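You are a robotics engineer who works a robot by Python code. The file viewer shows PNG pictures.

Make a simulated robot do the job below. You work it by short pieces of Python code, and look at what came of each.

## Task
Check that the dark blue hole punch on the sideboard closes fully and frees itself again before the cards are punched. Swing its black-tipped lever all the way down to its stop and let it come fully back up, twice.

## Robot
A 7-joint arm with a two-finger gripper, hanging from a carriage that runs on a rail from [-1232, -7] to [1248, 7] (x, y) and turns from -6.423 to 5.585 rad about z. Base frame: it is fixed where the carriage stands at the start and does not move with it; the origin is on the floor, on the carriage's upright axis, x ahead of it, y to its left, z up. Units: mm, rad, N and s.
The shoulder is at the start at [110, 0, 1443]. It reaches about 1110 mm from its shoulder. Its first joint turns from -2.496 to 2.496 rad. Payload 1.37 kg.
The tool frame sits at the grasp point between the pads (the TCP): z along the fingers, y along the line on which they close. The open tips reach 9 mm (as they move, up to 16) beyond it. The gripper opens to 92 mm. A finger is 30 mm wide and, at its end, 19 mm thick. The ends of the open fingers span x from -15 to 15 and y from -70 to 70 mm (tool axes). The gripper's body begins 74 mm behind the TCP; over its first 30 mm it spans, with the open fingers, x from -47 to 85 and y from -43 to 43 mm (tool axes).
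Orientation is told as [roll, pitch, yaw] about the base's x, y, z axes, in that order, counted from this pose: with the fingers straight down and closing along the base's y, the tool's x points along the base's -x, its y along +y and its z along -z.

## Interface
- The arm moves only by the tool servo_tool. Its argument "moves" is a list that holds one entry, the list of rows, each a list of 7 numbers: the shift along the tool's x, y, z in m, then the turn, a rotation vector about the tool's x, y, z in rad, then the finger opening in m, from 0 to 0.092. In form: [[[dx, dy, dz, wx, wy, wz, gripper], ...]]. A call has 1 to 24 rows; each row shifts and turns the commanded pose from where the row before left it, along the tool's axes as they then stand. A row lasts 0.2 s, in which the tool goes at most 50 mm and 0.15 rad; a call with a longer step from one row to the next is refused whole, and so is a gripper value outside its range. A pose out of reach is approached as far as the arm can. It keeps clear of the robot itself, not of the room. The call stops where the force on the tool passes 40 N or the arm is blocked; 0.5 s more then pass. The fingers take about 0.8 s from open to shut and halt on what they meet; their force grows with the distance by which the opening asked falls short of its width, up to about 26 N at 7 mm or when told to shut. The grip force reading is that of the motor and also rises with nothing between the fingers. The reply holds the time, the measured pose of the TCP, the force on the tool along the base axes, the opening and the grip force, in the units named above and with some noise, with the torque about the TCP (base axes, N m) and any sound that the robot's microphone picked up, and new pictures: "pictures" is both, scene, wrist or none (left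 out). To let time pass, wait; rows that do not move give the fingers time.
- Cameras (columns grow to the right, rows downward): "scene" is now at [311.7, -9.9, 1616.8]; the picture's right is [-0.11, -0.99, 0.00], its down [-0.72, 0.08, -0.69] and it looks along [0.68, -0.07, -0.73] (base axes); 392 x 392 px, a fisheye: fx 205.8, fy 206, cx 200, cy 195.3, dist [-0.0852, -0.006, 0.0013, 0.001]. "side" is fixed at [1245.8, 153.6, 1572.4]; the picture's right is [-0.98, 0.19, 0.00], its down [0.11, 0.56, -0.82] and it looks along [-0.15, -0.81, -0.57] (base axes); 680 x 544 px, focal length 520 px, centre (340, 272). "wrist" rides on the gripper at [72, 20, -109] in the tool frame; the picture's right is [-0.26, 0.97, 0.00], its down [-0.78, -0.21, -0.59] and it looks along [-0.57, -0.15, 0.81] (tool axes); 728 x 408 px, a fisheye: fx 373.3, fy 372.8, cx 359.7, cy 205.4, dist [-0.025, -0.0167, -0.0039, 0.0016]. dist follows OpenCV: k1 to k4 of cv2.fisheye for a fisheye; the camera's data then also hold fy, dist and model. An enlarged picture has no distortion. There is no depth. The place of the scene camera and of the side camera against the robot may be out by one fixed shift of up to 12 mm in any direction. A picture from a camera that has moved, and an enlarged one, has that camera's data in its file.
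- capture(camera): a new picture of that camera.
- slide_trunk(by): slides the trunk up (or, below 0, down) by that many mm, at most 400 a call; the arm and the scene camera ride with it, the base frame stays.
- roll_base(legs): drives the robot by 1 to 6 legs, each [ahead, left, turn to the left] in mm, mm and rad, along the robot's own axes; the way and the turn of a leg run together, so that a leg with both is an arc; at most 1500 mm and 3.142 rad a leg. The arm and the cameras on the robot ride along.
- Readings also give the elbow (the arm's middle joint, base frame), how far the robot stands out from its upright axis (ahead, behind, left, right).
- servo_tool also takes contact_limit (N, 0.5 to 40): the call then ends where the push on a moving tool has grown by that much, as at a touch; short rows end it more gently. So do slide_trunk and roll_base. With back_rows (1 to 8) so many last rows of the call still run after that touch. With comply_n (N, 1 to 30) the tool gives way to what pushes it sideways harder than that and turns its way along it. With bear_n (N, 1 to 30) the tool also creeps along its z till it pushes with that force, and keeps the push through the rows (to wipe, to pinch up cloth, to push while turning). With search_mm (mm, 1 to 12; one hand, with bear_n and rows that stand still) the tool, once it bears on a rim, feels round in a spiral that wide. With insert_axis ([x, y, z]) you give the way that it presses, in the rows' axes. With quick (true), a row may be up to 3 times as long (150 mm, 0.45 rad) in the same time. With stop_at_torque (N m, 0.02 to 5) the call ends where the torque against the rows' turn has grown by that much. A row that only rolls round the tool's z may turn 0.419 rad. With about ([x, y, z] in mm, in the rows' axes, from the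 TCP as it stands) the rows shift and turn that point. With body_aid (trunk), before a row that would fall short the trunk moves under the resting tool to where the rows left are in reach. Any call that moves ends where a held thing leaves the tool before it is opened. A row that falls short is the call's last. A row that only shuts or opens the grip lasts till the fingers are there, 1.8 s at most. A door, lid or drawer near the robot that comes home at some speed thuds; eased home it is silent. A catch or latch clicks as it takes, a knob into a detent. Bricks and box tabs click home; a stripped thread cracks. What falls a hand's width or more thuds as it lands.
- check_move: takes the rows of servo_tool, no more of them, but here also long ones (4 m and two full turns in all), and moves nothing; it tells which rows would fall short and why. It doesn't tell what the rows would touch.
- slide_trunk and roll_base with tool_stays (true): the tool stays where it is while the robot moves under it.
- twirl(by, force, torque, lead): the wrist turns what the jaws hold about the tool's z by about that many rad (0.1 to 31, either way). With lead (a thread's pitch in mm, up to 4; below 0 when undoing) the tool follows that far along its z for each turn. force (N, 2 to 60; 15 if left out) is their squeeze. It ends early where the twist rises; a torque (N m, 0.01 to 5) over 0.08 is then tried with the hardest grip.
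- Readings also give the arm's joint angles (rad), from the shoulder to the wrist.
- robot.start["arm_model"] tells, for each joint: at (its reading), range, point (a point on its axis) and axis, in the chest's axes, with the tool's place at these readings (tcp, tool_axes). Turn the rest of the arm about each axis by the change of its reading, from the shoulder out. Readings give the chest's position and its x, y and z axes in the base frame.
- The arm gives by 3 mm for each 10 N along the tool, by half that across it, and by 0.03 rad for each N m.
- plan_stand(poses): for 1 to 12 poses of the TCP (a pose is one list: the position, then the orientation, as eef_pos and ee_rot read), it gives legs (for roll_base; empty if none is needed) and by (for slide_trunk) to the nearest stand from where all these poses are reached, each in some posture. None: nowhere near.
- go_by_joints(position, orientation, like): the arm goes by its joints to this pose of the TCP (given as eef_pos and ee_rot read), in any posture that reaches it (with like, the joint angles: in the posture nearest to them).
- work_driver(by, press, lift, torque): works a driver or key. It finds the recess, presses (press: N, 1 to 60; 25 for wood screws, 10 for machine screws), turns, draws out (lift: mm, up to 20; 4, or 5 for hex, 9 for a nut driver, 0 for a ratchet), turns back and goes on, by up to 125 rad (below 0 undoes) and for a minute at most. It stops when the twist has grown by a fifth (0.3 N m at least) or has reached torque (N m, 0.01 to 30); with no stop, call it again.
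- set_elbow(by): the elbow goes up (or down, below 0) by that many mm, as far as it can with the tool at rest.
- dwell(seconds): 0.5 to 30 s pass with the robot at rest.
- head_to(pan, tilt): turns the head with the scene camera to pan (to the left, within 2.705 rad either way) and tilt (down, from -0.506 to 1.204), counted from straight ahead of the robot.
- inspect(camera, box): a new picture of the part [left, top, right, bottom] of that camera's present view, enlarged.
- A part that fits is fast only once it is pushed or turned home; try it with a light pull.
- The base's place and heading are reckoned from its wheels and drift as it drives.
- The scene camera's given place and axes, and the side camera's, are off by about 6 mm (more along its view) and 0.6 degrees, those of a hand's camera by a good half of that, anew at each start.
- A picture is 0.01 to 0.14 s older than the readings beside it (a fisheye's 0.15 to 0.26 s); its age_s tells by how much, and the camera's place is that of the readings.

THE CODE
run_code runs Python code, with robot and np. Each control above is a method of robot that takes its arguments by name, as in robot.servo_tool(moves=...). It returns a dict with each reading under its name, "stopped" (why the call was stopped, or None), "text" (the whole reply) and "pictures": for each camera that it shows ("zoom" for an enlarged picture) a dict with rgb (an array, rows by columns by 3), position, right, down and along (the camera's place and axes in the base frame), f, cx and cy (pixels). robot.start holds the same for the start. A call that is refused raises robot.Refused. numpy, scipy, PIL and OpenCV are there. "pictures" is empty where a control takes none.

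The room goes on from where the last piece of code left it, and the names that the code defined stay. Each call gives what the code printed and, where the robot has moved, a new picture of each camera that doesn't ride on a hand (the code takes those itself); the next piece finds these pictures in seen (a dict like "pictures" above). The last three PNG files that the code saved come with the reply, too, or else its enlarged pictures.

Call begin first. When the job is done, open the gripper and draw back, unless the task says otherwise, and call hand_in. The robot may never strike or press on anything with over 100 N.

Request:
begin()

```text
The code runs in /workdir/runs/start0.
time_s: 0.0
eef_pos: [658.0, -451.3, 1055.4]
ee_rot: [0.0, -0.001, -0.001]
ft_force: [-0.2, 0.1, -0.1]
wrist_torque: [0.0, -0.02, 0.0]
gripper_width: 92.0
grip_force: 0.1
joint angles: [0.485, 0.649, 0.148, -0.122, -0.108, -0.482, -0.747]
elbow: [502.8, -303.4, 1381.2]
trunk travel left (down, up): [-275.0, 306.0]
robot x, y, heading: [0.8, 2.1, 0.0]
stands out: [727.0, 140.0, 104.0, 522.0]
chest position: [-1.2, 0.1, 1357.9]
chest axes: [[1.0, 0.0, 0.0], [0.0, 1.0, 0.0], [0.0, 0.0, 1.0]]
head pan, tilt: [-0.108, 0.815]
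at 0 s; pictures: scene, side
```

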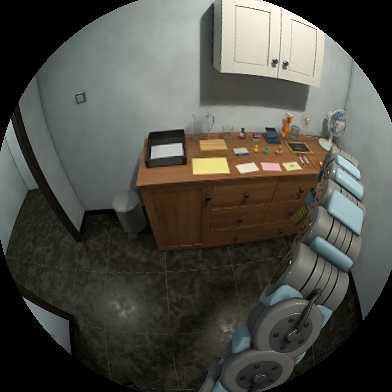

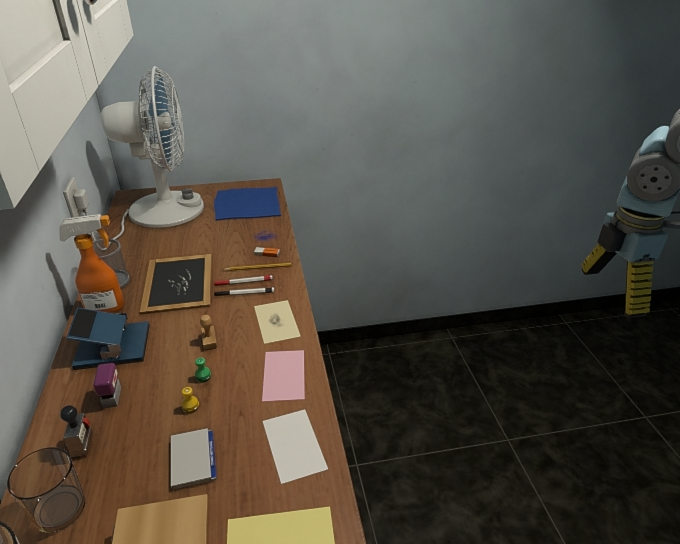

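```python
print(robot.start.keys())
print(robot.start['arm_model'])
r=robot.inspect(camera='side',box=[40,280,180,400])
print(r['text'])
r=robot.inspect(camera='scene',box=[230,100,330,180])
print(r['text'])
r=robot.capture(camera='wrist')
print(r['text'])
from PIL import Image
Image.fromarray(r['pictures']['wrist']['rgb']).save('w.png')
```

```text
dict_keys(['stopped', 'text', 'time_s', 'eef_pos', 'ee_rot', 'ft_force', 'wrist_torque', 'gripper_width', 'grip_force', 'joint angles', 'elbow', 'trunk travel left (down, up)', 'robot x, y, heading', 'stands out', 'chest position', 'chest axes', 'head pan, tilt', 'pictures', 'arm_model'])
{'at': [0.48433, 0.64996, 0.14783, -0.12252, -0.10908, -0.48206, -0.74648], 'range': [[-2.46091, 2.46091], [-0.41888, 0.64577], [-0.62832, 0.62832], [-0.29671, 0.64577], [-2.86234, 2.86234], [-0.68068, 0.68068], [-3.00197, 3.00197]], 'point': [[110.0, 0.0, 85.0], [204.6, -49.8, -72.5], [311.5, -117.4, -22.3], [500.5, -304.2, 25.9], [550.2, -350.2, 17.4], [658.9, -450.7, -89.5], [658.8, -450.7, -149.5]], 'axis': [[0.0, 0.0, -1.0], [-1.397, -2.6549, 0.0], [0.6549, -0.3446, -1.858], [-2.7396, -2.8825, -0.4311], [0.7284, -0.6737, -0.1247], [-2.0369, -2.2025, 0.0005], [-0.0003, 0.0, -1.0]], 'slides': [False, False, False, False, False, False, False], 'tcp': [658.8, -450.7, -302.5], 'tool_axes': [[-1.0, -0.0001, 0.0003], [-0.0001, 1.0, 0.0], [-0.0003, 0.0, -1.0]]}
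4.53 times; it has an f, cx and cy of its own
2.57 times; it has an f, cx and cy of its own
taken
at 0 s; pictures: w.png
```

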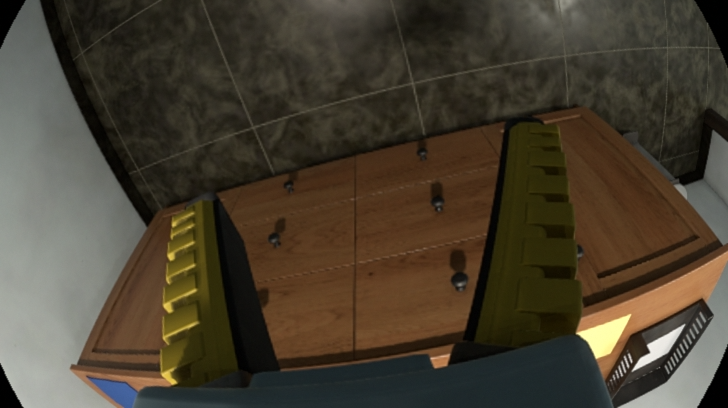

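```python
r=robot.inspect(camera='side',box=[50,285,170,385])
z1=r['pictures']['zoom']
Image.fromarray(z1['rgb']).save('z1.png')
print({k:v for k,v in z1.items() if k!='rgb'})
r=robot.inspect(camera='scene',box=[240,105,305,160])
z2=r['pictures']['zoom']
Image.fromarray(z2['rgb']).save('z2.png')
print({k:v for k,v in z2.items() if k!='rgb'})
for c in robot.start['pictures']: print(c,{k:v for k,v in robot.start['pictures'][c].items() if k!='rgb'})
```

```text
{'position': array([1245.8,  153.6, 1572.4]), 'right': array([-0.9827,  0.1852,  0.    ]), 'down': array([ 0.1052,  0.5581, -0.8231]), 'along': array([-0.1524, -0.8089, -0.5679]), 'f': 2831.2, 'cx': 1591.2, 'cy': -70.7, 'age_s': 0.066}
{'position': array([ 311.7,   -9.9, 1616.8]), 'right': array([-0.1081, -0.9941,  0.    ]), 'down': array([-0.723 ,  0.0786, -0.6864]), 'along': array([ 0.6824, -0.0742, -0.7272]), 'f': 884.9, 'cx': -176.9, 'cy': 518.1, 'age_s': 0.219}
scene {'position': array([ 311.7,   -9.9, 1616.8]), 'right': array([-0.1081, -0.9941,  0.    ]), 'down': array([-0.723 ,  0.0786, -0.6864]), 'along': array([ 0.6824, -0.0742, -0.7272]), 'f': 205.8, 'cx': 200.0, 'cy': 195.3, 'fy': 206.0, 'dist': array([-0.0852, -0.006 ,  0.0013,  0.001 ]), 'model': 'fisheye', 'age_s': 0.219}
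wrist {'position': array([ 586.4, -431.4, 1164.5]), 'right': array([ 0.2631,  0.9648, -0.0011]), 'down': array([ 0.7798, -0.212 ,  0.589 ]), 'along': array([ 0.568 , -0.1557, -0.8082]), 'f': 373.3, 'cx': 359.7, 'cy': 205.4, 'fy': 372.8, 'dist': array([-0.025 , -0.0167, -0.0039,  0.0016]), 'model': 'fisheye', 'age_s': 0.168}
side {'position': array([1245.8,  153.6, 1572.4]), 'right': array([-0.9827,  0.1852,  0.    ]), 'down': array([ 0.1052,  0.5581, -0.8231]), 'along': array([-0.1524, -0.8089, -0.5679]), 'f': 520.4, 'cx': 340.0, 'cy': 272.0, 'age_s': 0.066}
at 0 s; pictures: z1.png, z2.png
```

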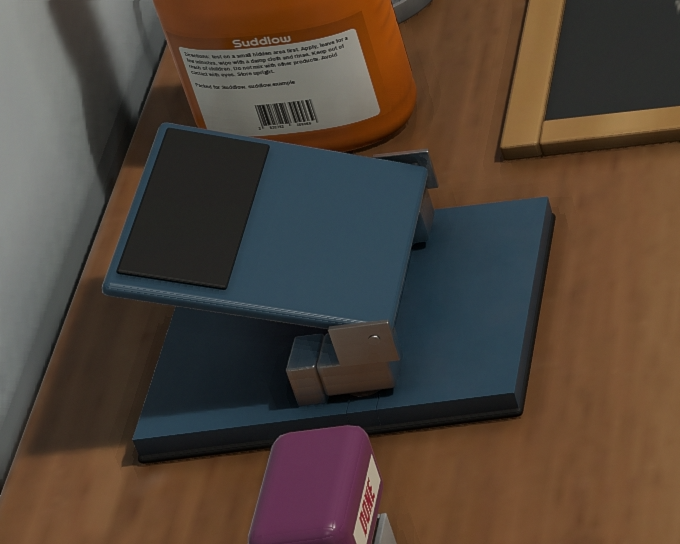

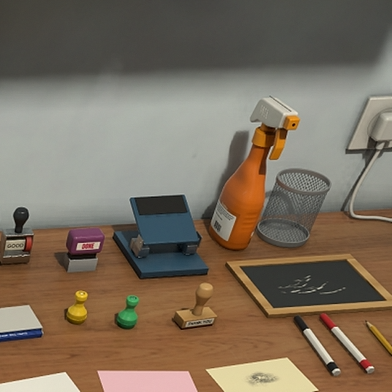

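```python
import cv2
from scipy.spatial.transform import Rotation as Rot
np.set_printoptions(precision=2,suppress=True,linewidth=160)
def ray(p,u,v):
    if p.get('model')=='fisheye':
        K=np.array([[p['f'],0,p['cx']],[0,p['fy'],p['cy']],[0,0,1.]])
        x,y=cv2.fisheye.undistortPoints(np.array([[[u,v]]],float),K,np.array(p['dist'],float))[0,0]
    else:
        x=(u-p['cx'])/p['f'];y=(v-p['cy'])/p['f']
    d=np.array(p['along'])+x*np.array(p['right'])+y*np.array(p['down'])
    return np.array(p['position'],float),d/np.linalg.norm(d)
def tri(*rs):
    A=np.zeros((3,3));b=np.zeros(3)
    for o,d in rs:
        M=np.eye(3)-np.outer(d,d);A+=M;b+=M@o
    X=np.linalg.solve(A,b)
    return X,[round(float(np.linalg.norm(np.cross(X-o,d))),1) for o,d in rs]
def proj(p,X):
    d=np.array(X,float)-p['position']
    c=np.array([d@p['right'],d@p['down'],d@p['along']])
    if p.get('model')=='fisheye':
        K=np.array([[p['f'],0,p['cx']],[0,p['fy'],p['cy']],[0,0,1.]])
        return cv2.fisheye.distortPoints(np.array([[c[:2]/c[2]]]),K,np.array(p['dist'],float))[0,0]
    return np.array([p['cx']+p['f']*c[0]/c[2],p['cy']+p['f']*c[1]/c[2]])
def onz(p,u,v,z):
    o,d=ray(p,u,v);return o+d*(z-o[2])/d[2]
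pts={'tipL':((103,290),(130,197)),'tipR':((165,123),(185,195)),'baseFL':((517,394),(141,272)),'baseFR':((549,198),(208,267)),'baseBL':((134,440),(113,232)),'padFL':((227,288),(138,215)),'padFR':((270,144),(187,212)),'hingeR':((427,166),(197,243))}
for k,(a,b) in pts.items(): print(k,*tri(ray(z1,*a),ray(z2,*b)))
r=robot.inspect(camera='scene',box=[200,0,340,140]);z3=r['pictures']['zoom']
Image.fromarray(z3['rgb']).resize((784,784)).save('z3.png')
```

```text
tipL [1607.5  -647.4   931.16] [3.2, 3.2]
tipR [1607.5  -740.36  929.86] [2.7, 2.7]
baseFL [1484.48 -637.61  869.8 ] [2.8, 2.8]
baseFR [1485.37 -746.82  870.56] [3.2, 3.2]
baseBL [1611.91 -636.92  869.61] [1.5, 1.5]
padFL [1571.1  -651.61  920.3 ] [1.6, 1.6]
padFR [1572.22 -733.09  919.76] [2.1, 2.1]
hingeR [1523.23 -739.33  894.24] [0.0, 0.0]
at 0 s; pictures: z3.png
```

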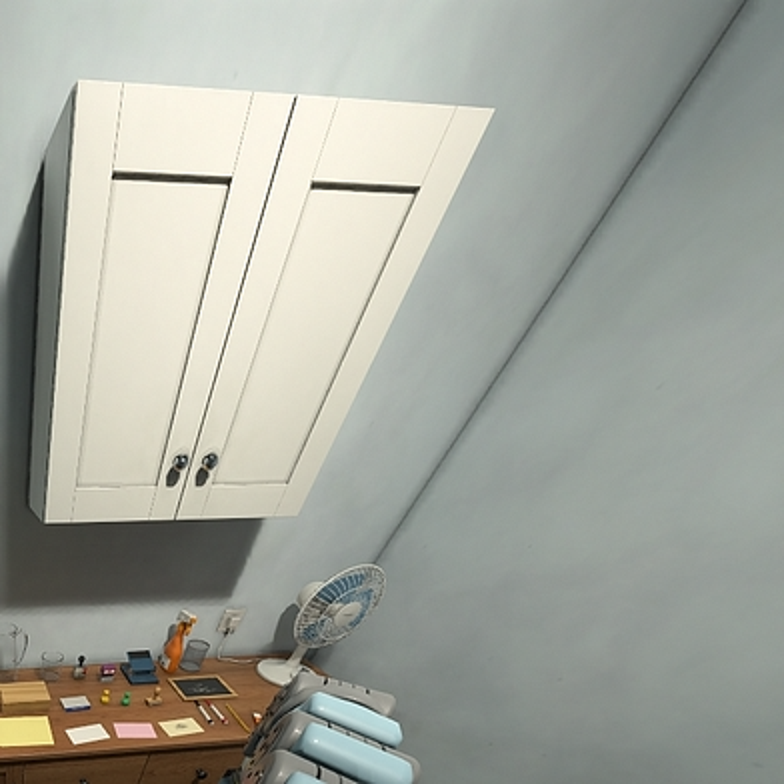

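```python
sd=robot.start['pictures']['side'];sc=robot.start['pictures']['scene']
print('cabL',tri(ray(sd,14,206),ray(z3,45/2,522/2)))
print('cabR',tri(ray(sd,133,37),ray(z3,299/2,516/2)))
print('spray nozzle',tri(ray(sd,107,219),ray(z2,292,122)))
print('spray head back',tri(ray(sd,62,226),ray(z2,264,97)))
print('done stamp',tri(ray(sd,106,371),ray(z2,86,232)))
print('wood stamp',tri(ray(sd,206,319),ray(z2,206,287)))
for uv in [(282,179),(365,540),(120,190),(0,505),(30,420)]:
    print(uv,onz(sd,*uv,855))
for uv in [(0,237),(110,226),(350,213)]:
    print(uv,onz(z2,*uv,855))
r=robot.inspect(camera='side',box=[20,170,240,390]);z4=r['pictures']['zoom']
Image.fromarray(z4['rgb']).save('z4.png')
```

```text
cabL (array([1426.42, -246.87, 1390.83]), [4.4, 4.4])
cabR (array([1432.28, -953.02, 1386.81]), [5.7, 5.7])
spray nozzle (array([1532.07, -827.36, 1074.42]), [2.3, 2.3])
spray head back (array([1615.52, -821.44, 1074.42]), [5.7, 5.7])
done stamp (array([1523.08, -550.77,  923.94]), [0.6, 0.6])
wood stamp (array([1359.17, -674.79,  917.3 ]), [3.8, 3.8])
(282, 179) [ 1140.65 -1430.66   855.  ]
(365, 540) [1140.6  -217.18  855.  ]
(120, 190) [ 1649.29 -1442.83   855.  ]
(0, 505) [1657.   -367.36  855.  ]
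(30, 420) [1659.88 -526.69  855.  ]
(0, 237) [1644.01 -455.62  855.  ]
(110, 226) [1659.94 -652.74  855.  ]
(350, 213) [ 1658.62 -1086.46   855.  ]
at 0 s; pictures: z4.png
```

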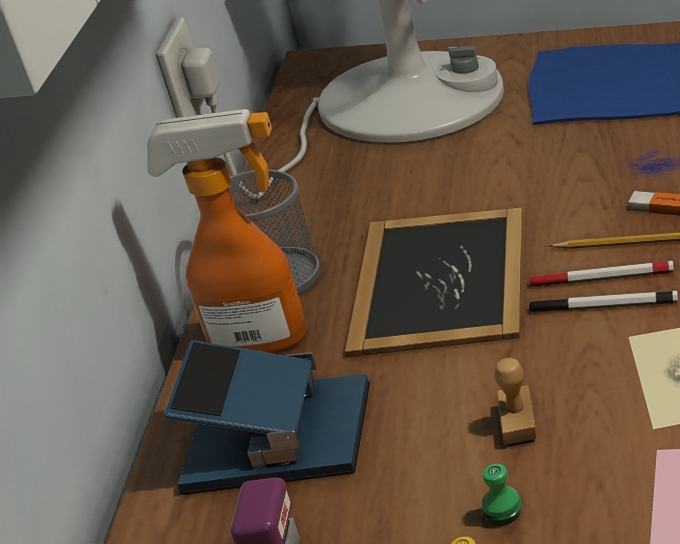

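```python
poses=[[1590,-692,935,0,-0.25,0],[1595,-692,890,0,-0.25,0],[1560,-692,1030,0,-0.25,0],[1450,-692,1050,0,-0.25,0],[1300,-650,1080,0,-0.25,0]]
r=robot.plan_stand(poses=poses)
print(r)
r=robot.plan_stand(poses=poses[:3])
print(r)
```

```text
{'stopped': None, 'text': 'legs: [[1194.7, 6.5, 0.0], [0.0, 0.0, -0.262]]\nby: -100.0', 'legs': [[1194.7, 6.5, 0.0], [0.0, 0.0, -0.262]], 'by': -100.0, 'pictures': {}}
{'stopped': None, 'text': 'legs: [[1194.7, 6.5, 0.0], [0.0, 0.0, -0.262]]\nby: -200.0', 'legs': [[1194.7, 6.5, 0.0], [0.0, 0.0, -0.262]], 'by': -200.0, 'pictures': {}}
at 0 s; pictures: scene, side
```

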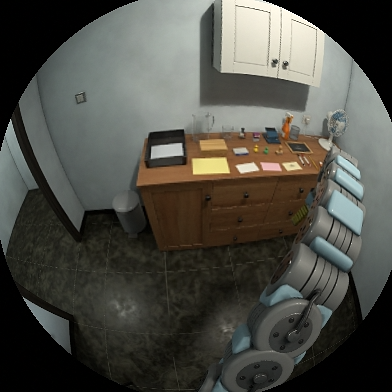

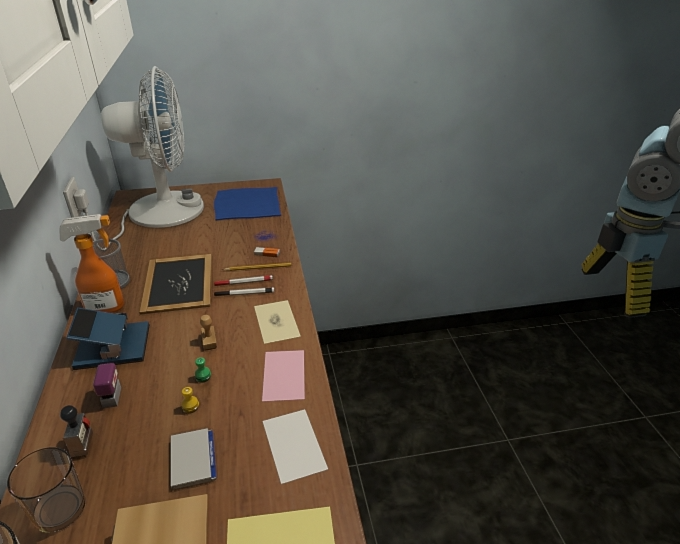

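```python
from scipy.optimize import least_squares
am=robot.start['arm_model']
Q0=np.array(am['at']);PT=np.array(am['point']);AX=np.array(am['axis']);RG=np.array(am['range'])
def fk(q):
    R=np.eye(3);t=np.zeros(3);P=[]
    for i in range(7):
        P.append(R@PT[i]+t)
        Ri=Rot.from_rotvec(AX[i]*(q[i]-Q0[i])).as_matrix()
        t=R@(PT[i]-Ri@PT[i])+t;R=R@Ri
    return R@np.array(am['tcp'])+t,R@np.array(am['tool_axes']).T,np.array(P)
R0=np.diag([-1.,1,-1])
def Rof(e): return Rot.from_euler('xyz',e).as_matrix()@R0
def ik(pos,R,bx,hd,cz,q0=Q0,w=0.5):
    Rb=Rot.from_euler('z',hd).as_matrix();o=np.array([bx,0,cz])
    def f(q):
        p,Rq,P=fk(q)
        return np.r_[Rb@p+o-pos,300*Rot.from_matrix(Rb@Rq@R.T).as_rotvec(),w*(q-RG.mean(1))/(RG[:,1]-RG[:,0])*4]
    s=least_squares(f,np.clip(q0,RG[:,0]+.01,RG[:,1]-.01),bounds=(RG[:,0],RG[:,1]))
    p,Rq,P=fk(s.x)
    return s.x,np.linalg.norm(s.fun[:6]),P@Rb.T+o
for bx in (700,800,900,1000):
  for cz in (1158,1258,1358):
    hd=np.arctan2(-692,1590-bx)+0.3
    for tp in ([1592,-692,890],[1560,-692,1020]):
        q,e,P=ik(np.array(tp,float),Rof([0,-.25,0]),bx,hd,cz)
        print(bx,cz,round(hd,2),tp[2],round(e,1),q,P[3].round(),P[5].round())
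```

```text
700 1158 -0.36 890 190.6 [ 0.32  0.56  0.03  0.06  0.15 -0.47 -0.7 ] [1183. -381. 1079.] [1371. -537. 1075.]
700 1158 -0.36 1020 177.8 [ 0.34  0.61  0.03  0.06  0.15 -0.52 -0.7 ] [1171. -387. 1145.] [1354. -546. 1181.]
700 1258 -0.36 890 197.2 [ 0.32  0.52  0.03  0.06  0.15 -0.43 -0.72] [1180. -378. 1130.] [1367. -532. 1097.]
700 1258 -0.36 1020 170.5 [ 0.34  0.57  0.03  0.06  0.15 -0.49 -0.72] [1175. -390. 1196.] [1359. -550. 1202.]
700 1358 -0.36 890 214.4 [ 0.32  0.48  0.03  0.06  0.16 -0.39 -0.73] [1174. -372. 1184.] [1357. -522. 1122.]
700 1358 -0.36 1020 173.7 [ 0.34  0.53  0.03  0.06  0.16 -0.45 -0.74] [1174. -388. 1246.] [1358. -547. 1221.]
800 1158 -0.42 890 127.1 [ 0.33  0.56  0.03  0.06  0.16 -0.51 -0.77] [1256. -413. 1084.] [1433. -581. 1083.]
800 1158 -0.42 1020 117.7 [ 0.35  0.62  0.04  0.06  0.17 -0.57 -0.77] [1241. -418. 1155.] [1412. -588. 1197.]
800 1258 -0.42 890 133.0 [ 0.33  0.52  0.03  0.06  0.17 -0.46 -0.79] [1253. -410. 1131.] [1430. -576. 1098.]
800 1258 -0.42 1020 109.0 [ 0.35  0.58  0.04  0.06  0.17 -0.53 -0.79] [1245. -422. 1202.] [1419. -594. 1211.]
800 1358 -0.42 890 150.2 [ 0.33  0.48  0.03  0.06  0.17 -0.42 -0.81] [1246. -402. 1180.] [1419. -563. 1116.]
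800 1358 -0.42 1020 111.3 [ 0.35  0.53  0.03  0.06  0.17 -0.49 -0.81] [1245. -421. 1247.] [1418. -592. 1224.]
900 1158 -0.49 890 68.6 [ 0.34  0.57  0.04  0.06  0.18 -0.55 -0.85] [1322. -446. 1088.] [1487. -627. 1090.]
900 1158 -0.49 1020 62.7 [ 0.37  0.63  0.04  0.06  0.18 -0.62 -0.84] [1305. -450. 1164.] [1461. -633. 1211.]
900 1258 -0.49 890 73.9 [ 0.34  0.52  0.04  0.06  0.19 -0.5  -0.87] [1320. -444. 1131.] [1483. -622. 1099.]
900 1258 -0.49 1020 52.6 [ 0.37  0.58  0.04  0.06  0.19 -0.58 -0.87] [1309. -456. 1207.] [1468. -641. 1220.]
900 1358 -0.49 890 91.2 [ 0.34  0.47  0.03  0.06  0.19 -0.45 -0.89] [1313. -435. 1176.] [1473. -608. 1110.]
900 1358 -0.49 1020 54.2 [ 0.37  0.53  0.04  0.06  0.19 -0.53 -0.89] [1309. -455. 1249.] [1468. -640. 1226.]
1000 1158 -0.56 890 15.6 [ 0.35  0.57  0.04  0.06  0.2  -0.59 -0.93] [1380. -482. 1092.] [1529. -676. 1095.]
1000 1158 -0.56 1020 13.1 [ 0.38  0.64  0.04  0.06  0.2  -0.66 -0.93] [1360. -484. 1171.] [1499. -679. 1223.]
1000 1258 -0.56 890 20.6 [ 0.35  0.52  0.04  0.06  0.21 -0.54 -0.96] [1378. -479. 1131.] [1525. -671. 1097.]
1000 1258 -0.56 1020 1.9 [ 0.38  0.59  0.04  0.06  0.21 -0.62 -0.96] [1365. -491. 1211.] [1506. -690. 1226.]
1000 1358 -0.56 890 38.2 [ 0.35  0.47  0.04  0.06  0.22 -0.48 -0.99] [1371. -469. 1172.] [1515. -654. 1103.]
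1000 1358 -0.56 1020 3.0 [ 0.39  0.53  0.04  0.06  0.21 -0.57 -0.99] [1364. -490. 1249.] [1505. -689. 1226.]
at 0 s; pictures: none, as the robot has not moved
```

```python
for bx,hd,cz in ((1100,-1.1,1208),(1100,-1.1,1258),(1080,-1.1,1208)):
    for tp in ([1595,-692,885],[1560,-692,1020],[1400,-692,1020],[1200,-750,1020]):
        q,e,P=ik(np.array(tp,float),Rof([0,-.3,0]),bx,hd,cz)
        print(bx,cz,round(hd,2),tp,round(e,1),q,P[3].round(),P[5].round())
r=robot.head_to(pan=-1.3,tilt=0.5)
Image.fromarray(r['pictures']['scene']['rgb']).resize((784,784)).save('s.png')
```

```text
1100 1208 -1.1 [1595, -692, 885] 0.0 [ 0.19  0.46 -0.21  0.21  0.17 -0.68 -0.79] [1376. -519. 1013.] [1532. -692. 1088.]
1100 1208 -1.1 [1560, -692, 1020] 0.0 [ 0.45  0.58 -0.34  0.14  0.37 -0.68 -0.65] [1319. -545. 1142.] [1497. -692. 1223.]
1100 1208 -1.1 [1400, -692, 1020] 0.0 [ 0.96  0.6  -0.53  0.15  0.5  -0.68 -0.71] [1168. -534. 1144.] [1337. -692. 1223.]
1100 1208 -1.1 [1200, -750, 1020] 38.8 [-0.29  0.65  0.55  0.06 -0.04 -0.68 -1.88] [1224. -532. 1182.] [1143. -763. 1194.]
1100 1258 -1.1 [1595, -692, 885] 0.0 [ 0.03  0.42 -0.09  0.23  0.22 -0.67 -0.85] [1385. -509. 1021.] [1532. -692. 1088.]
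1100 1258 -1.1 [1560, -692, 1020] 0.0 [ 0.45  0.53 -0.36  0.17  0.26 -0.68 -0.68] [1325. -538. 1143.] [1497. -692. 1223.]
1100 1258 -1.1 [1400, -692, 1020] 0.0 [ 0.98  0.54 -0.56  0.16  0.32 -0.68 -0.77] [1178. -523. 1147.] [1337. -692. 1223.]
1100 1258 -1.1 [1200, -750, 1020] 0.0 [-0.34  0.64  0.59  0.06 -0.06 -0.68 -1.92] [1225. -522. 1224.] [1137. -750. 1223.]
1080 1208 -1.1 [1595, -692, 885] 0.0 [ 0.05  0.46 -0.12  0.21  0.22 -0.68 -0.8 ] [1377. -518. 1014.] [1532. -692. 1088.]
1080 1208 -1.1 [1560, -692, 1020] 0.0 [ 0.37  0.58 -0.3   0.14  0.35 -0.68 -0.65] [1320. -544. 1142.] [1497. -692. 1223.]
1080 1208 -1.1 [1400, -692, 1020] 0.0 [ 0.91  0.59 -0.52  0.15  0.48 -0.68 -0.69] [1166. -537. 1144.] [1337. -692. 1223.]
1080 1208 -1.1 [1200, -750, 1020] 37.0 [-0.32  0.65  0.55  0.06 -0.04 -0.68 -1.85] [1217. -529. 1182.] [1143. -762. 1195.]
at 2 s; pictures: scene, side, s.png
```

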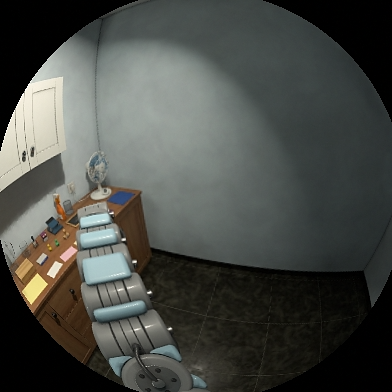

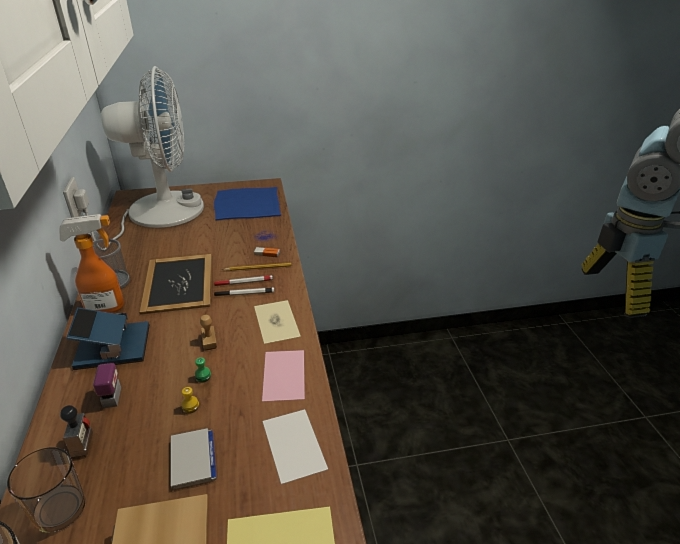

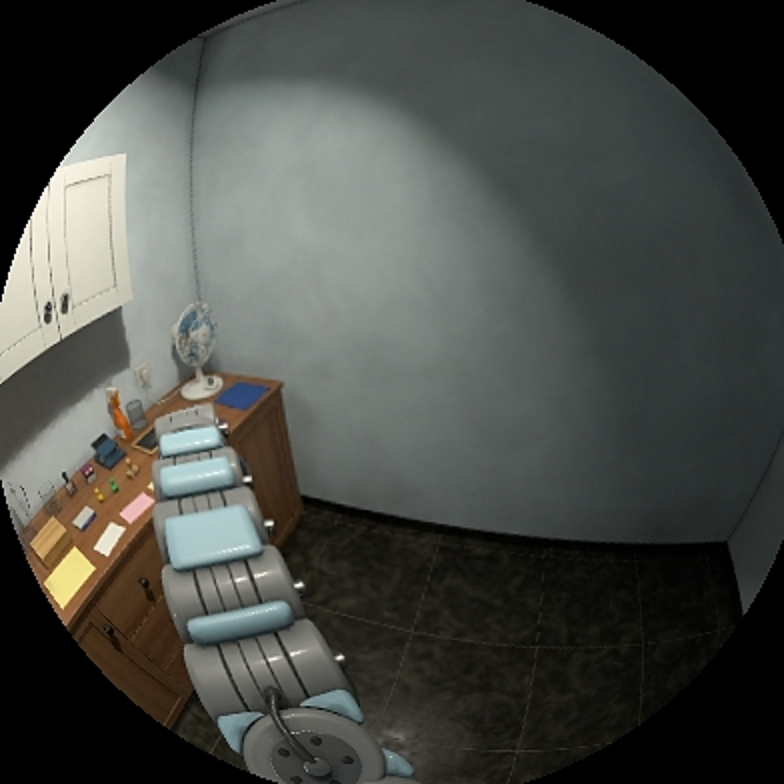

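```python
print(r['pictures']['scene']['position'])
def ik(pos,R,bx,hd,cz,q0=Q0,w=0.5):
    Rb=Rot.from_euler('z',hd).as_matrix();o=np.array([bx,0,cz])
    def f(q):
        p,Rq,P=fk(q)
        return np.r_[Rb@p+o-pos,300*Rot.from_matrix(Rb@Rq@R.T).as_rotvec(),w*(q-q0)*np.array([.2,1,5,1,1,1,.1])]
    lo=RG[:,0];hi=RG[:,1].copy();hi[3]=0.04
    s=least_squares(f,np.clip(q0,lo+.01,hi-.01),bounds=(lo,hi))
    p,Rq,P=fk(s.x)
    return s.x,np.linalg.norm(s.fun[:6]),P@Rb.T+o
for bx,hd,cz in ((1100,-1.1,1208),(1100,-1.1,1258),(1100,-1.1,1308),(1080,-1.0,1258)):
    for tp in ([1595,-692,885],[1560,-692,1020],[1400,-692,1020],[1200,-750,1020]):
        q,e,P=ik(np.array(tp,float),Rof([0,-.3,0]),bx,hd,cz)
        print(bx,cz,round(hd,2),tp,round(e,1),q,P[3].round(),P[5].round())
```

```text
[ 248.6 -102.7 1648.4]
1100 1208 -1.1 [1595, -692, 885] 0.0 [-0.27  0.64  0.15 -0.13  0.18 -0.41 -1.17] [1416. -520. 1217.] [1532. -692. 1088.]
1100 1208 -1.1 [1560, -692, 1020] 0.0 [ 0.49  0.65 -0.37  0.04  0.48 -0.59 -0.71] [1310. -535. 1208.] [1497. -692. 1223.]
1100 1208 -1.1 [1400, -692, 1020] 38.9 [ 0.87  0.65 -0.47  0.04  0.62 -0.6  -0.88] [1180. -545. 1195.] [1341. -729. 1199.]
1100 1208 -1.1 [1200, -750, 1020] 18.8 [ 1.14  0.65 -0.43  0.04  0.63 -0.63 -1.19] [1042. -541. 1201.] [1133. -768. 1211.]
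1100 1258 -1.1 [1595, -692, 885] 0.0 [-0.27  0.6   0.15 -0.12  0.22 -0.4  -1.2 ] [1420. -524. 1227.] [1532. -692. 1088.]
1100 1258 -1.1 [1560, -692, 1020] 0.0 [ 0.49  0.65 -0.38 -0.01  0.47 -0.53 -0.78] [1316. -531. 1257.] [1497. -692. 1223.]
1100 1258 -1.1 [1400, -692, 1020] 8.6 [ 0.99  0.65 -0.56  0.04  0.59 -0.56 -0.84] [1169. -524. 1230.] [1338. -700. 1218.]
1100 1258 -1.1 [1200, -750, 1020] 0.0 [ 1.22  0.65 -0.5   0.02  0.61 -0.59 -1.2 ] [1041. -526. 1240.] [1137. -750. 1223.]
1100 1308 -1.1 [1595, -692, 885] 0.0 [-0.27  0.56  0.15 -0.1   0.26 -0.39 -1.21] [1423. -526. 1231.] [1532. -692. 1088.]
1100 1308 -1.1 [1560, -692, 1020] 0.0 [ 0.4   0.65 -0.34 -0.08  0.46 -0.45 -0.9 ] [1335. -532. 1313.] [1497. -692. 1223.]
1100 1308 -1.1 [1400, -692, 1020] 0.0 [ 1.01  0.65 -0.59  0.    0.58 -0.51 -0.9 ] [1174. -517. 1275.] [1337. -692. 1223.]
1100 1308 -1.1 [1200, -750, 1020] 0.0 [ 1.18  0.65 -0.49 -0.03  0.59 -0.52 -1.31] [1054. -530. 1291.] [1137. -750. 1223.]
1080 1258 -1.0 [1595, -692, 885] 0.0 [-0.18  0.59  0.15 -0.09  0.22 -0.42 -1.17] [1416. -517. 1213.] [1532. -692. 1088.]
1080 1258 -1.0 [1560, -692, 1020] 0.0 [ 0.52  0.65 -0.34 -0.02  0.45 -0.52 -0.81] [1320. -528. 1262.] [1497. -692. 1223.]
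1080 1258 -1.0 [1400, -692, 1020] 3.7 [ 1.06  0.65 -0.55  0.04  0.58 -0.56 -0.83] [1167. -520. 1231.] [1338. -695. 1221.]
1080 1258 -1.0 [1200, -750, 1020] 6.2 [-0.2   0.65  0.56  0.04 -0.05 -0.67 -1.89] [1213. -524. 1230.] [1137. -756. 1220.]
at 2 s; pictures: none, as the robot has not moved
```

```python
r=robot.head_to(pan=0.2,tilt=0.8)
r=robot.roll_base(legs=[[0,0,-1.0]])
print(r['text'])
h=r['robot x, y, heading'][2]
def leg(dx,h):
    v=np.array([dx,dx*0.0056]);c,s=np.cos(h),np.sin(h)
    return [float(c*v[0]+s*v[1]),float(-s*v[0]+c*v[1]),0]
r=robot.roll_base(legs=[leg(850,h)])
print(r['text'])
```

```text
time_s: 6.8
eef_pos: [-28.0, -797.3, 1055.9]
ee_rot: [0.0, 0.001, -1.004]
ft_force: [-0.3, 0.4, -0.3]
wrist_torque: [0.0, 0.0, -0.02]
gripper_width: 91.4
grip_force: 0.1
joint angles: [0.485, 0.649, 0.148, -0.122, -0.108, -0.482, -0.747]
elbow: [10.2, -588.2, 1383.1]
trunk travel left (down, up): [-275.0, 306.0]
robot x, y, heading: [3.1, 1.5, -1.008]
stands out: [727.0, 140.0, 108.0, 521.0]
chest position: [-1.1, 0.1, 1357.9]
chest axes: [[0.5354, -0.8446, 0.0], [0.8446, 0.5354, 0.0001], [-0.0001, 0.0, 1.0]]
head pan, tilt: [0.199, 0.799]
time_s: 11.4
eef_pos: [826.3, -793.4, 1056.0]
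ee_rot: [0.0, 0.001, -1.003]
ft_force: [-1.7, 0.5, 0.4]
wrist_torque: [-0.02, -0.03, -0.03]
gripper_width: 91.4
grip_force: 0.1
joint angles: [0.485, 0.649, 0.148, -0.122, -0.11, -0.482, -0.747]
elbow: [863.0, -583.1, 1384.6]
trunk travel left (down, up): [-275.0, 306.0]
robot x, y, heading: [850.8, 7.0, -1.004]
stands out: [727.0, 140.0, 108.0, 522.0]
chest position: [850.2, 5.2, 1358.2]
chest axes: [[0.5395, -0.842, 0.0], [0.842, 0.5395, -0.0001], [0.0001, 0.0, 1.0]]
head pan, tilt: [0.199, 0.799]
at 11 s; pictures: scene, side
```

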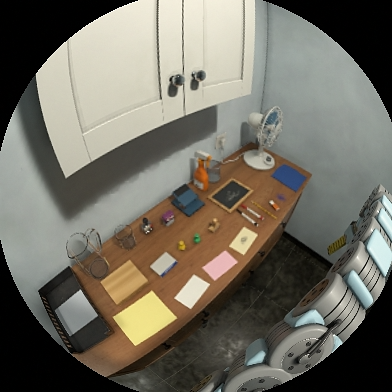

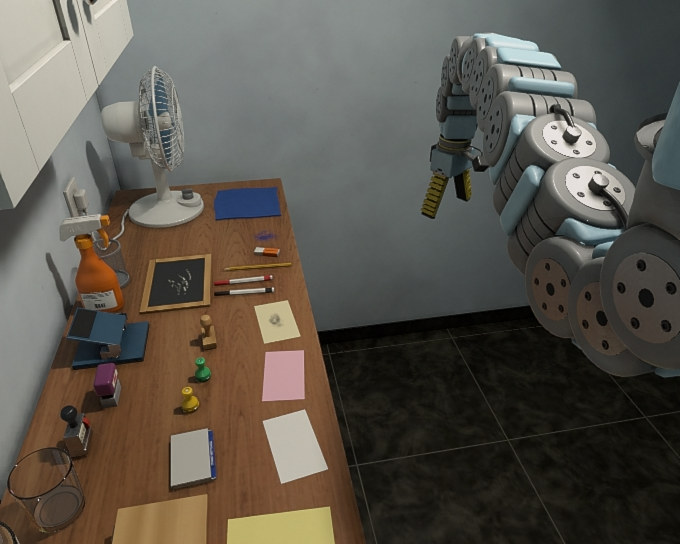

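```python
rz=robot.inspect(camera='scene',box=[155,165,225,235]);z5=rz['pictures']['zoom']
Image.fromarray(z5['rgb']).resize((784,784),Image.LANCZOS).save('z5.png')
r=robot.roll_base(legs=[leg(230,-1.004)])
print(r['text'])
print(r['pictures']['scene']['position'])
```

```text
time_s: 13.3
eef_pos: [1053.5, -790.7, 1054.7]
ee_rot: [0.0, 0.001, -1.003]
ft_force: [-0.3, -0.5, -0.7]
wrist_torque: [0.02, 0.0, 0.0]
gripper_width: 91.4
grip_force: 0.0
joint angles: [0.485, 0.649, 0.148, -0.122, -0.108, -0.482, -0.747]
elbow: [1094.3, -579.3, 1382.4]
trunk travel left (down, up): [-275.0, 306.0]
robot x, y, heading: [1078.5, 10.9, -1.001]
stands out: [727.0, 140.0, 108.0, 522.0]
chest position: [1078.1, 5.6, 1357.2]
chest axes: [[0.5383, -0.8428, 0.0], [0.8428, 0.5383, 0.0], [0.0, 0.0, 1.0]]
head pan, tilt: [0.199, 0.799]
[1261.8 -246.5 1618.2]
at 13 s; pictures: scene, side, z5.png
```

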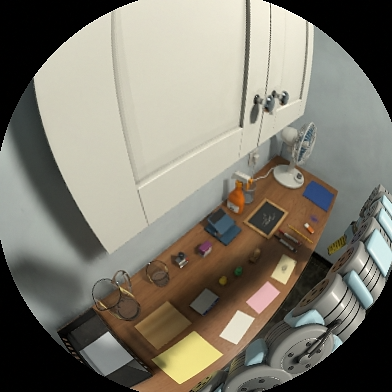

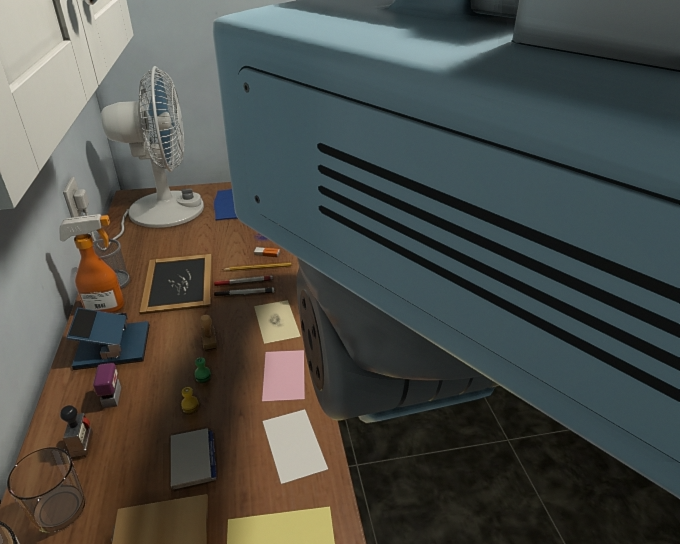

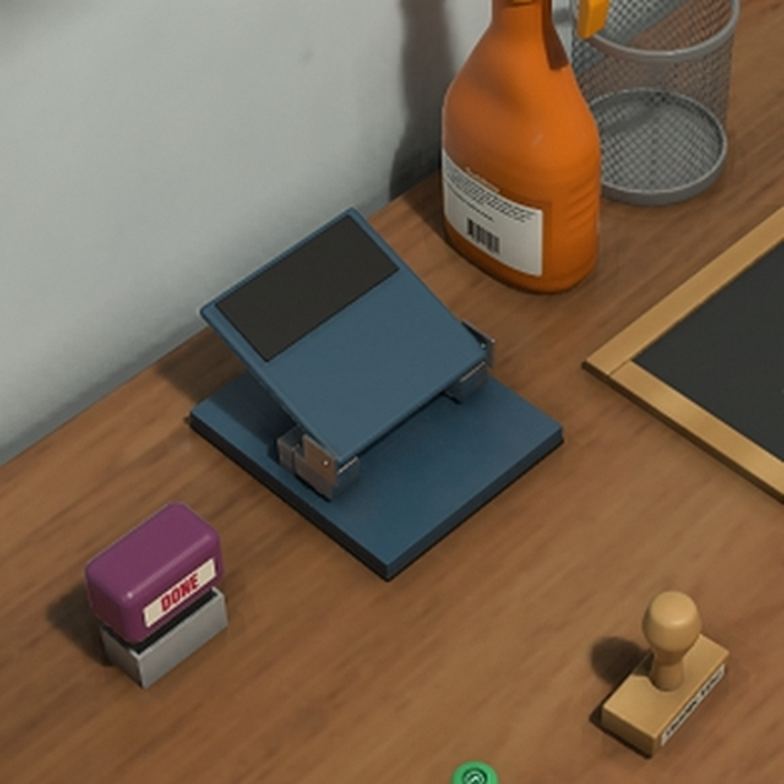

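```python
P3={'padBL':((118,271),(133,198),(215,304)),'padBR':((168,128),(183,196),(349,216)),'padFL':((227,288),(138,215),(266,360)),'padFR':((270,144),(187,212),(398,268)),
'baseFL':((517,394),(141,272),(388,567)),'baseFR':((549,198),(208,267),(563,427)),'baseBL':((134,440),(113,232),(189,412))}
for k,(a,b,c) in P3.items(): print(k,*tri(ray(z1,*a),ray(z2,*b),ray(z5,c[0]/2,c[1]/2)),*tri(ray(z1,*a),ray(z5,c[0]/2,c[1]/2)))
print('pin',tri(ray(z1,374,338),ray(z5,326/2,464/2)))
st={'r':r}
def cur():
    r=st['r'];return np.array(r['eef_pos'],float),Rof(r['ee_rot'])
def rows_to(p,R,g,step=30,rstep=0.1,frm=None,n=None):
    p0,Ra=frm if frm else cur()
    p=np.array(p,float)
    w=Rot.from_matrix(Ra.T@R).as_rotvec()
    if n is None: n=int(max(1,np.ceil(np.linalg.norm(p-p0)/step),np.ceil(np.linalg.norm(w)/rstep)))
    rows=[];Rc=Ra
    for i in range(n):
        d=Rc.T@((p-p0)/n)/1000
        rows.append([*map(float,d),*map(float,w/n),g]);Rc=Rc@Rot.from_rotvec(w/n).as_matrix()
    return rows
def show(r):
    print({k:r[k] for k in ['time_s','eef_pos','ee_rot','ft_force','wrist_torque','gripper_width','joint angles','elbow','stopped']})
rows=rows_to([1330,-760,1040],Rof([0,-.3,0]),0.092)
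print(len(rows),robot.check_move(moves=[rows])['text'])
```

```text
padBL [1602.74 -652.1   932.88] [1.6, 1.4, 0.8] [1604.47 -654.44  929.43] [0.5, 0.5]
padBR [1604.79 -735.3   930.  ] [1.8, 2.9, 1.2] [1605.31 -735.03  928.18] [0.2, 0.2]
padFL [1571.31 -652.45  919.97] [1.9, 1.5, 0.8] [1573.02 -654.94  916.25] [0.8, 0.8]
padFR [1571.95 -733.    919.74] [2.0, 2.2, 0.4] [1573.29 -734.73  916.5 ] [0.6, 0.6]
baseFL [1483.31 -637.54  869.75] [2.7, 3.1, 1.8] [1485.67 -641.35  862.69] [0.1, 0.1]
baseFR [1484.18 -746.98  870.47] [3.3, 3.4, 2.0] [1487.17 -753.09  861.74] [0.1, 0.1]
baseBL [1611.4  -636.76  869.6 ] [1.4, 1.7, 0.7] [1612.72 -638.11  866.64] [0.1, 0.1]
pin (array([1528.12, -646.57,  892.  ]), [0.3, 0.3])
11 every row is in reach
at 13 s; pictures: scene, side
```

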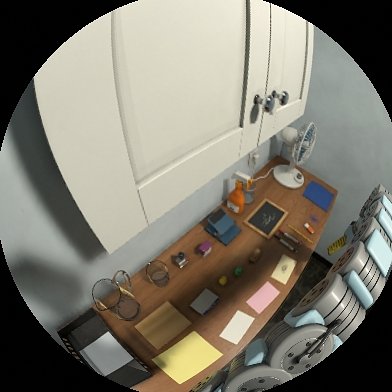

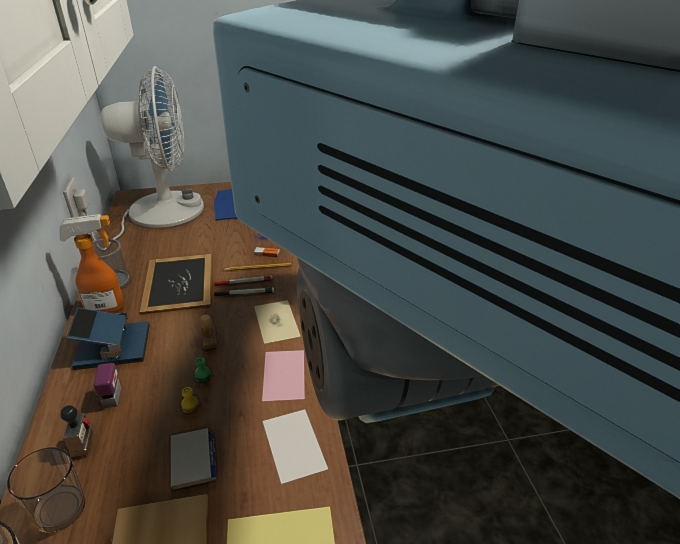

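```python
r=robot.slide_trunk(by=-70);st['r']=r;show(r)
rows=rows_to([1330,-760,1000],Rof([0,-.3,0]),0.092,step=20,rstep=0.07)
print(len(rows),robot.check_move(moves=[rows])['text'])
r=robot.servo_tool(moves=[rows],pictures='wrist');st['r']=r;show(r);print(r['chest position'])
Image.fromarray(r['pictures']['wrist']['rgb']).save('w.png')
```

```text
{'time_s': 14.8, 'eef_pos': [1054.8, -791.8, 985.2], 'ee_rot': [0.0, 0.001, -1.003], 'ft_force': [0.0, 0.7, -1.0], 'wrist_torque': [0.03, 0.03, -0.03], 'gripper_width': 91.4, 'joint angles': [0.482, 0.649, 0.15, -0.122, -0.11, -0.482, -0.747], 'elbow': [1092.6, -578.4, 1316.1], 'stopped': None}
15 every row is in reach
{'time_s': 18.2, 'eef_pos': [1329.2, -760.9, 1000.3], 'ee_rot': [-0.004, -0.301, 0.0], 'ft_force': [0.7, -0.5, 0.3], 'wrist_torque': [0.0, 0.01, 0.01], 'gripper_width': 91.4, 'joint angles': [-0.251, 0.6, 0.45, 0.014, 0.124, -0.595, -1.611], 'elbow': [1258.0, -530.5, 1259.4], 'stopped': None}
[1078.6, 5.7, 1265.3]
at 18 s; pictures: scene, side, w.png
```

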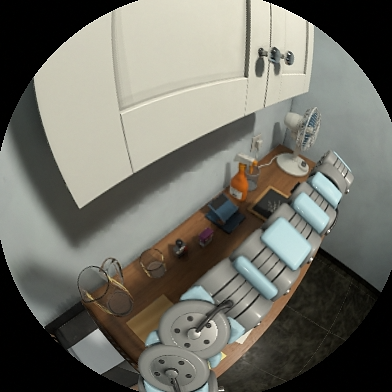

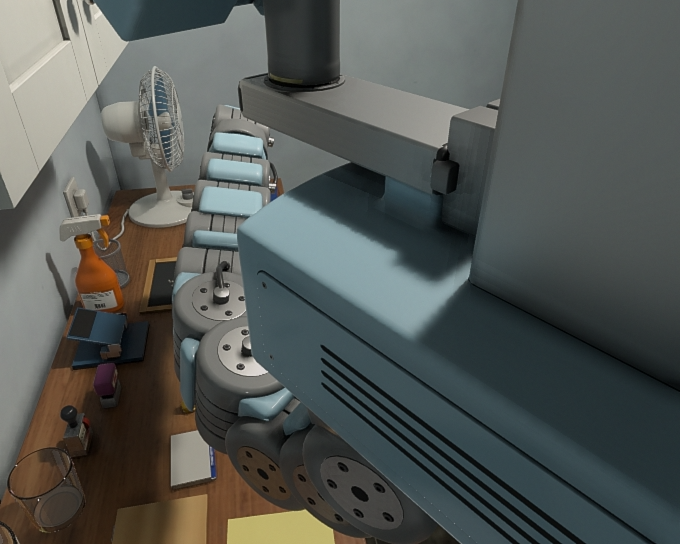

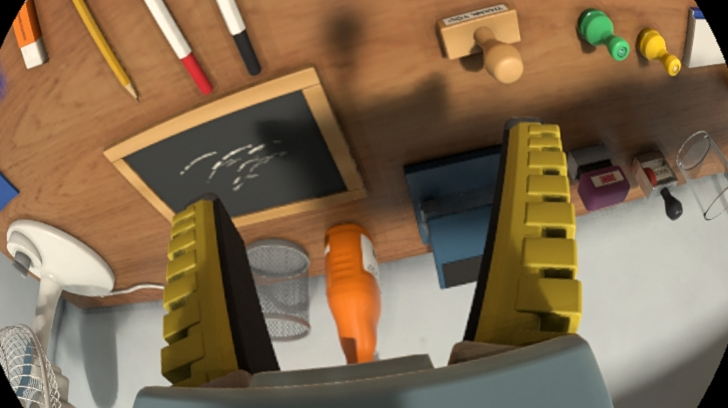

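```python
Rt=Rof([0,-.3,0])
rows=rows_to([1400,-694,995],Rt,0.092,step=20)
rows+=rows_to([1480,-694,985],Rt,0.092,step=20,frm=(np.array([1400,-694,995.]),Rt))
print(len(rows),robot.check_move(moves=[rows])['text'])
r=robot.servo_tool(moves=[rows],pictures='wrist');st['r']=r;show(r);print(r['chest position'])
w1=robot.capture(camera='wrist')['pictures']['wrist']
Image.fromarray(w1['rgb']).resize((1456,816),Image.LANCZOS).save('w.png')
```

```text
10 every row is in reach
{'time_s': 20.9, 'eef_pos': [1479.0, -692.2, 984.6], 'ee_rot': [0.005, -0.295, -0.004], 'ft_force': [-0.1, 0.5, 0.3], 'wrist_torque': [0.0, -0.05, 0.01], 'gripper_width': 91.4, 'joint angles': [-0.621, 0.632, 0.536, -0.021, 0.009, -0.538, -1.431], 'elbow': [1364.2, -472.2, 1267.1], 'stopped': None}
[1078.5, 5.7, 1265.2]
at 21 s; pictures: scene, side, w.png
```

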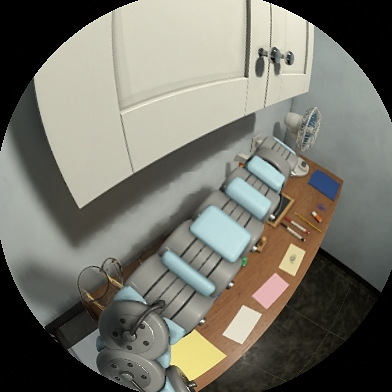

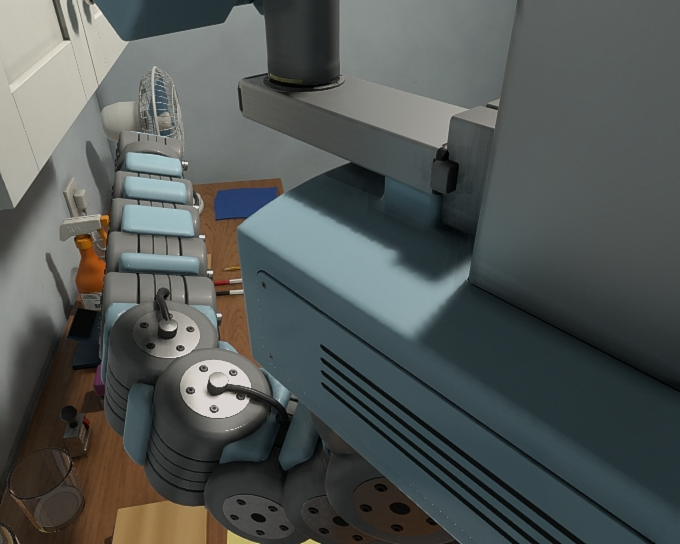

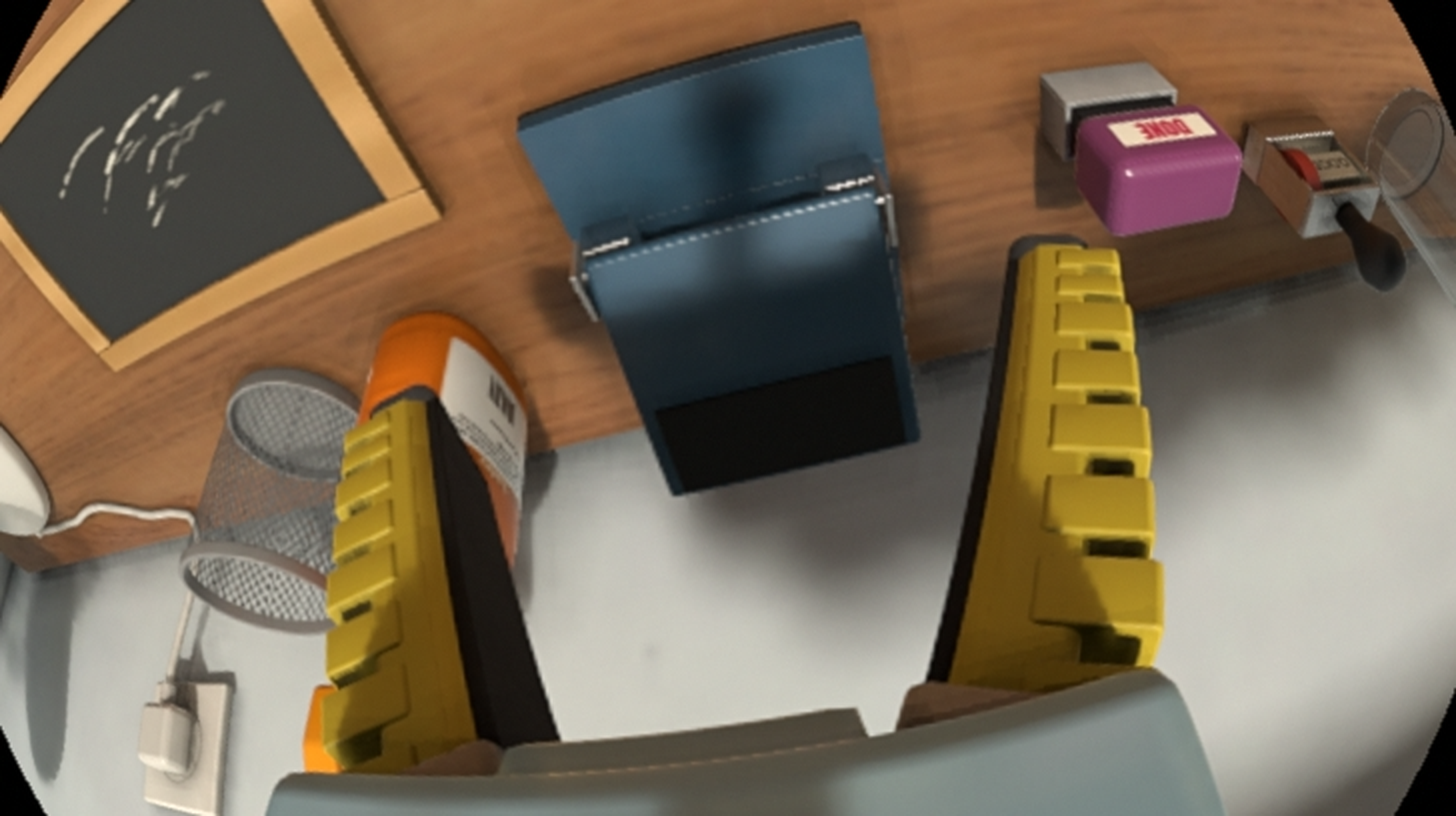

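```python
W1={'padBL':(905,440),'padBR':(683,490),'padFL':(890,357),'padFR':(655,409),'baseFL':(861,33),'baseFR':(520,129)}
for k,uv in W1.items():
    a,b,c=P3[k]
    print(k,*tri(ray(z1,*a),ray(z5,c[0]/2,c[1]/2),ray(w1,uv[0]/2-.25,uv[1]/2-.25)))
rows=rows_to([1555,-694,980],Rt,0.092,step=15)
print(len(rows),robot.check_move(moves=[rows])['text'])
r=robot.servo_tool(moves=[rows],contact_limit=8);st['r']=r;show(r);print(r['chest position'])
robot.dwell(seconds=0.5)
w2=robot.capture(camera='wrist')['pictures']['wrist']
Image.fromarray(w2['rgb']).resize((1456,816),Image.LANCZOS).save('w.png')
```

```text
padBL [1603.24 -653.33  928.04] [1.6, 2.7, 4.3]
padBR [1605.51 -735.47  925.93] [1.4, 1.6, 2.9]
padFL [1571.31 -653.5   915.56] [1.3, 2.8, 4.1]
padFR [1572.92 -734.95  913.78] [1.7, 2.7, 4.3]
baseFL [1482.1  -638.82  864.58] [2.9, 2.1, 4.8]
baseFR [1483.   -748.32  864.89] [2.9, 2.7, 5.0]
6 every row is in reach
{'time_s': 24.4, 'eef_pos': [1554.6, -693.8, 981.5], 'ee_rot': [-0.004, -0.301, 0.007], 'ft_force': [0.0, -0.5, 0.1], 'wrist_torque': [-0.01, -0.03, 0.01], 'gripper_width': 91.4, 'joint angles': [-0.471, 0.613, 0.374, -0.037, 0.106, -0.511, -1.276], 'elbow': [1399.8, -484.4, 1261.5], 'stopped': None}
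[1078.6, 5.8, 1265.2]
at 25 s; pictures: scene, side, w.png
```

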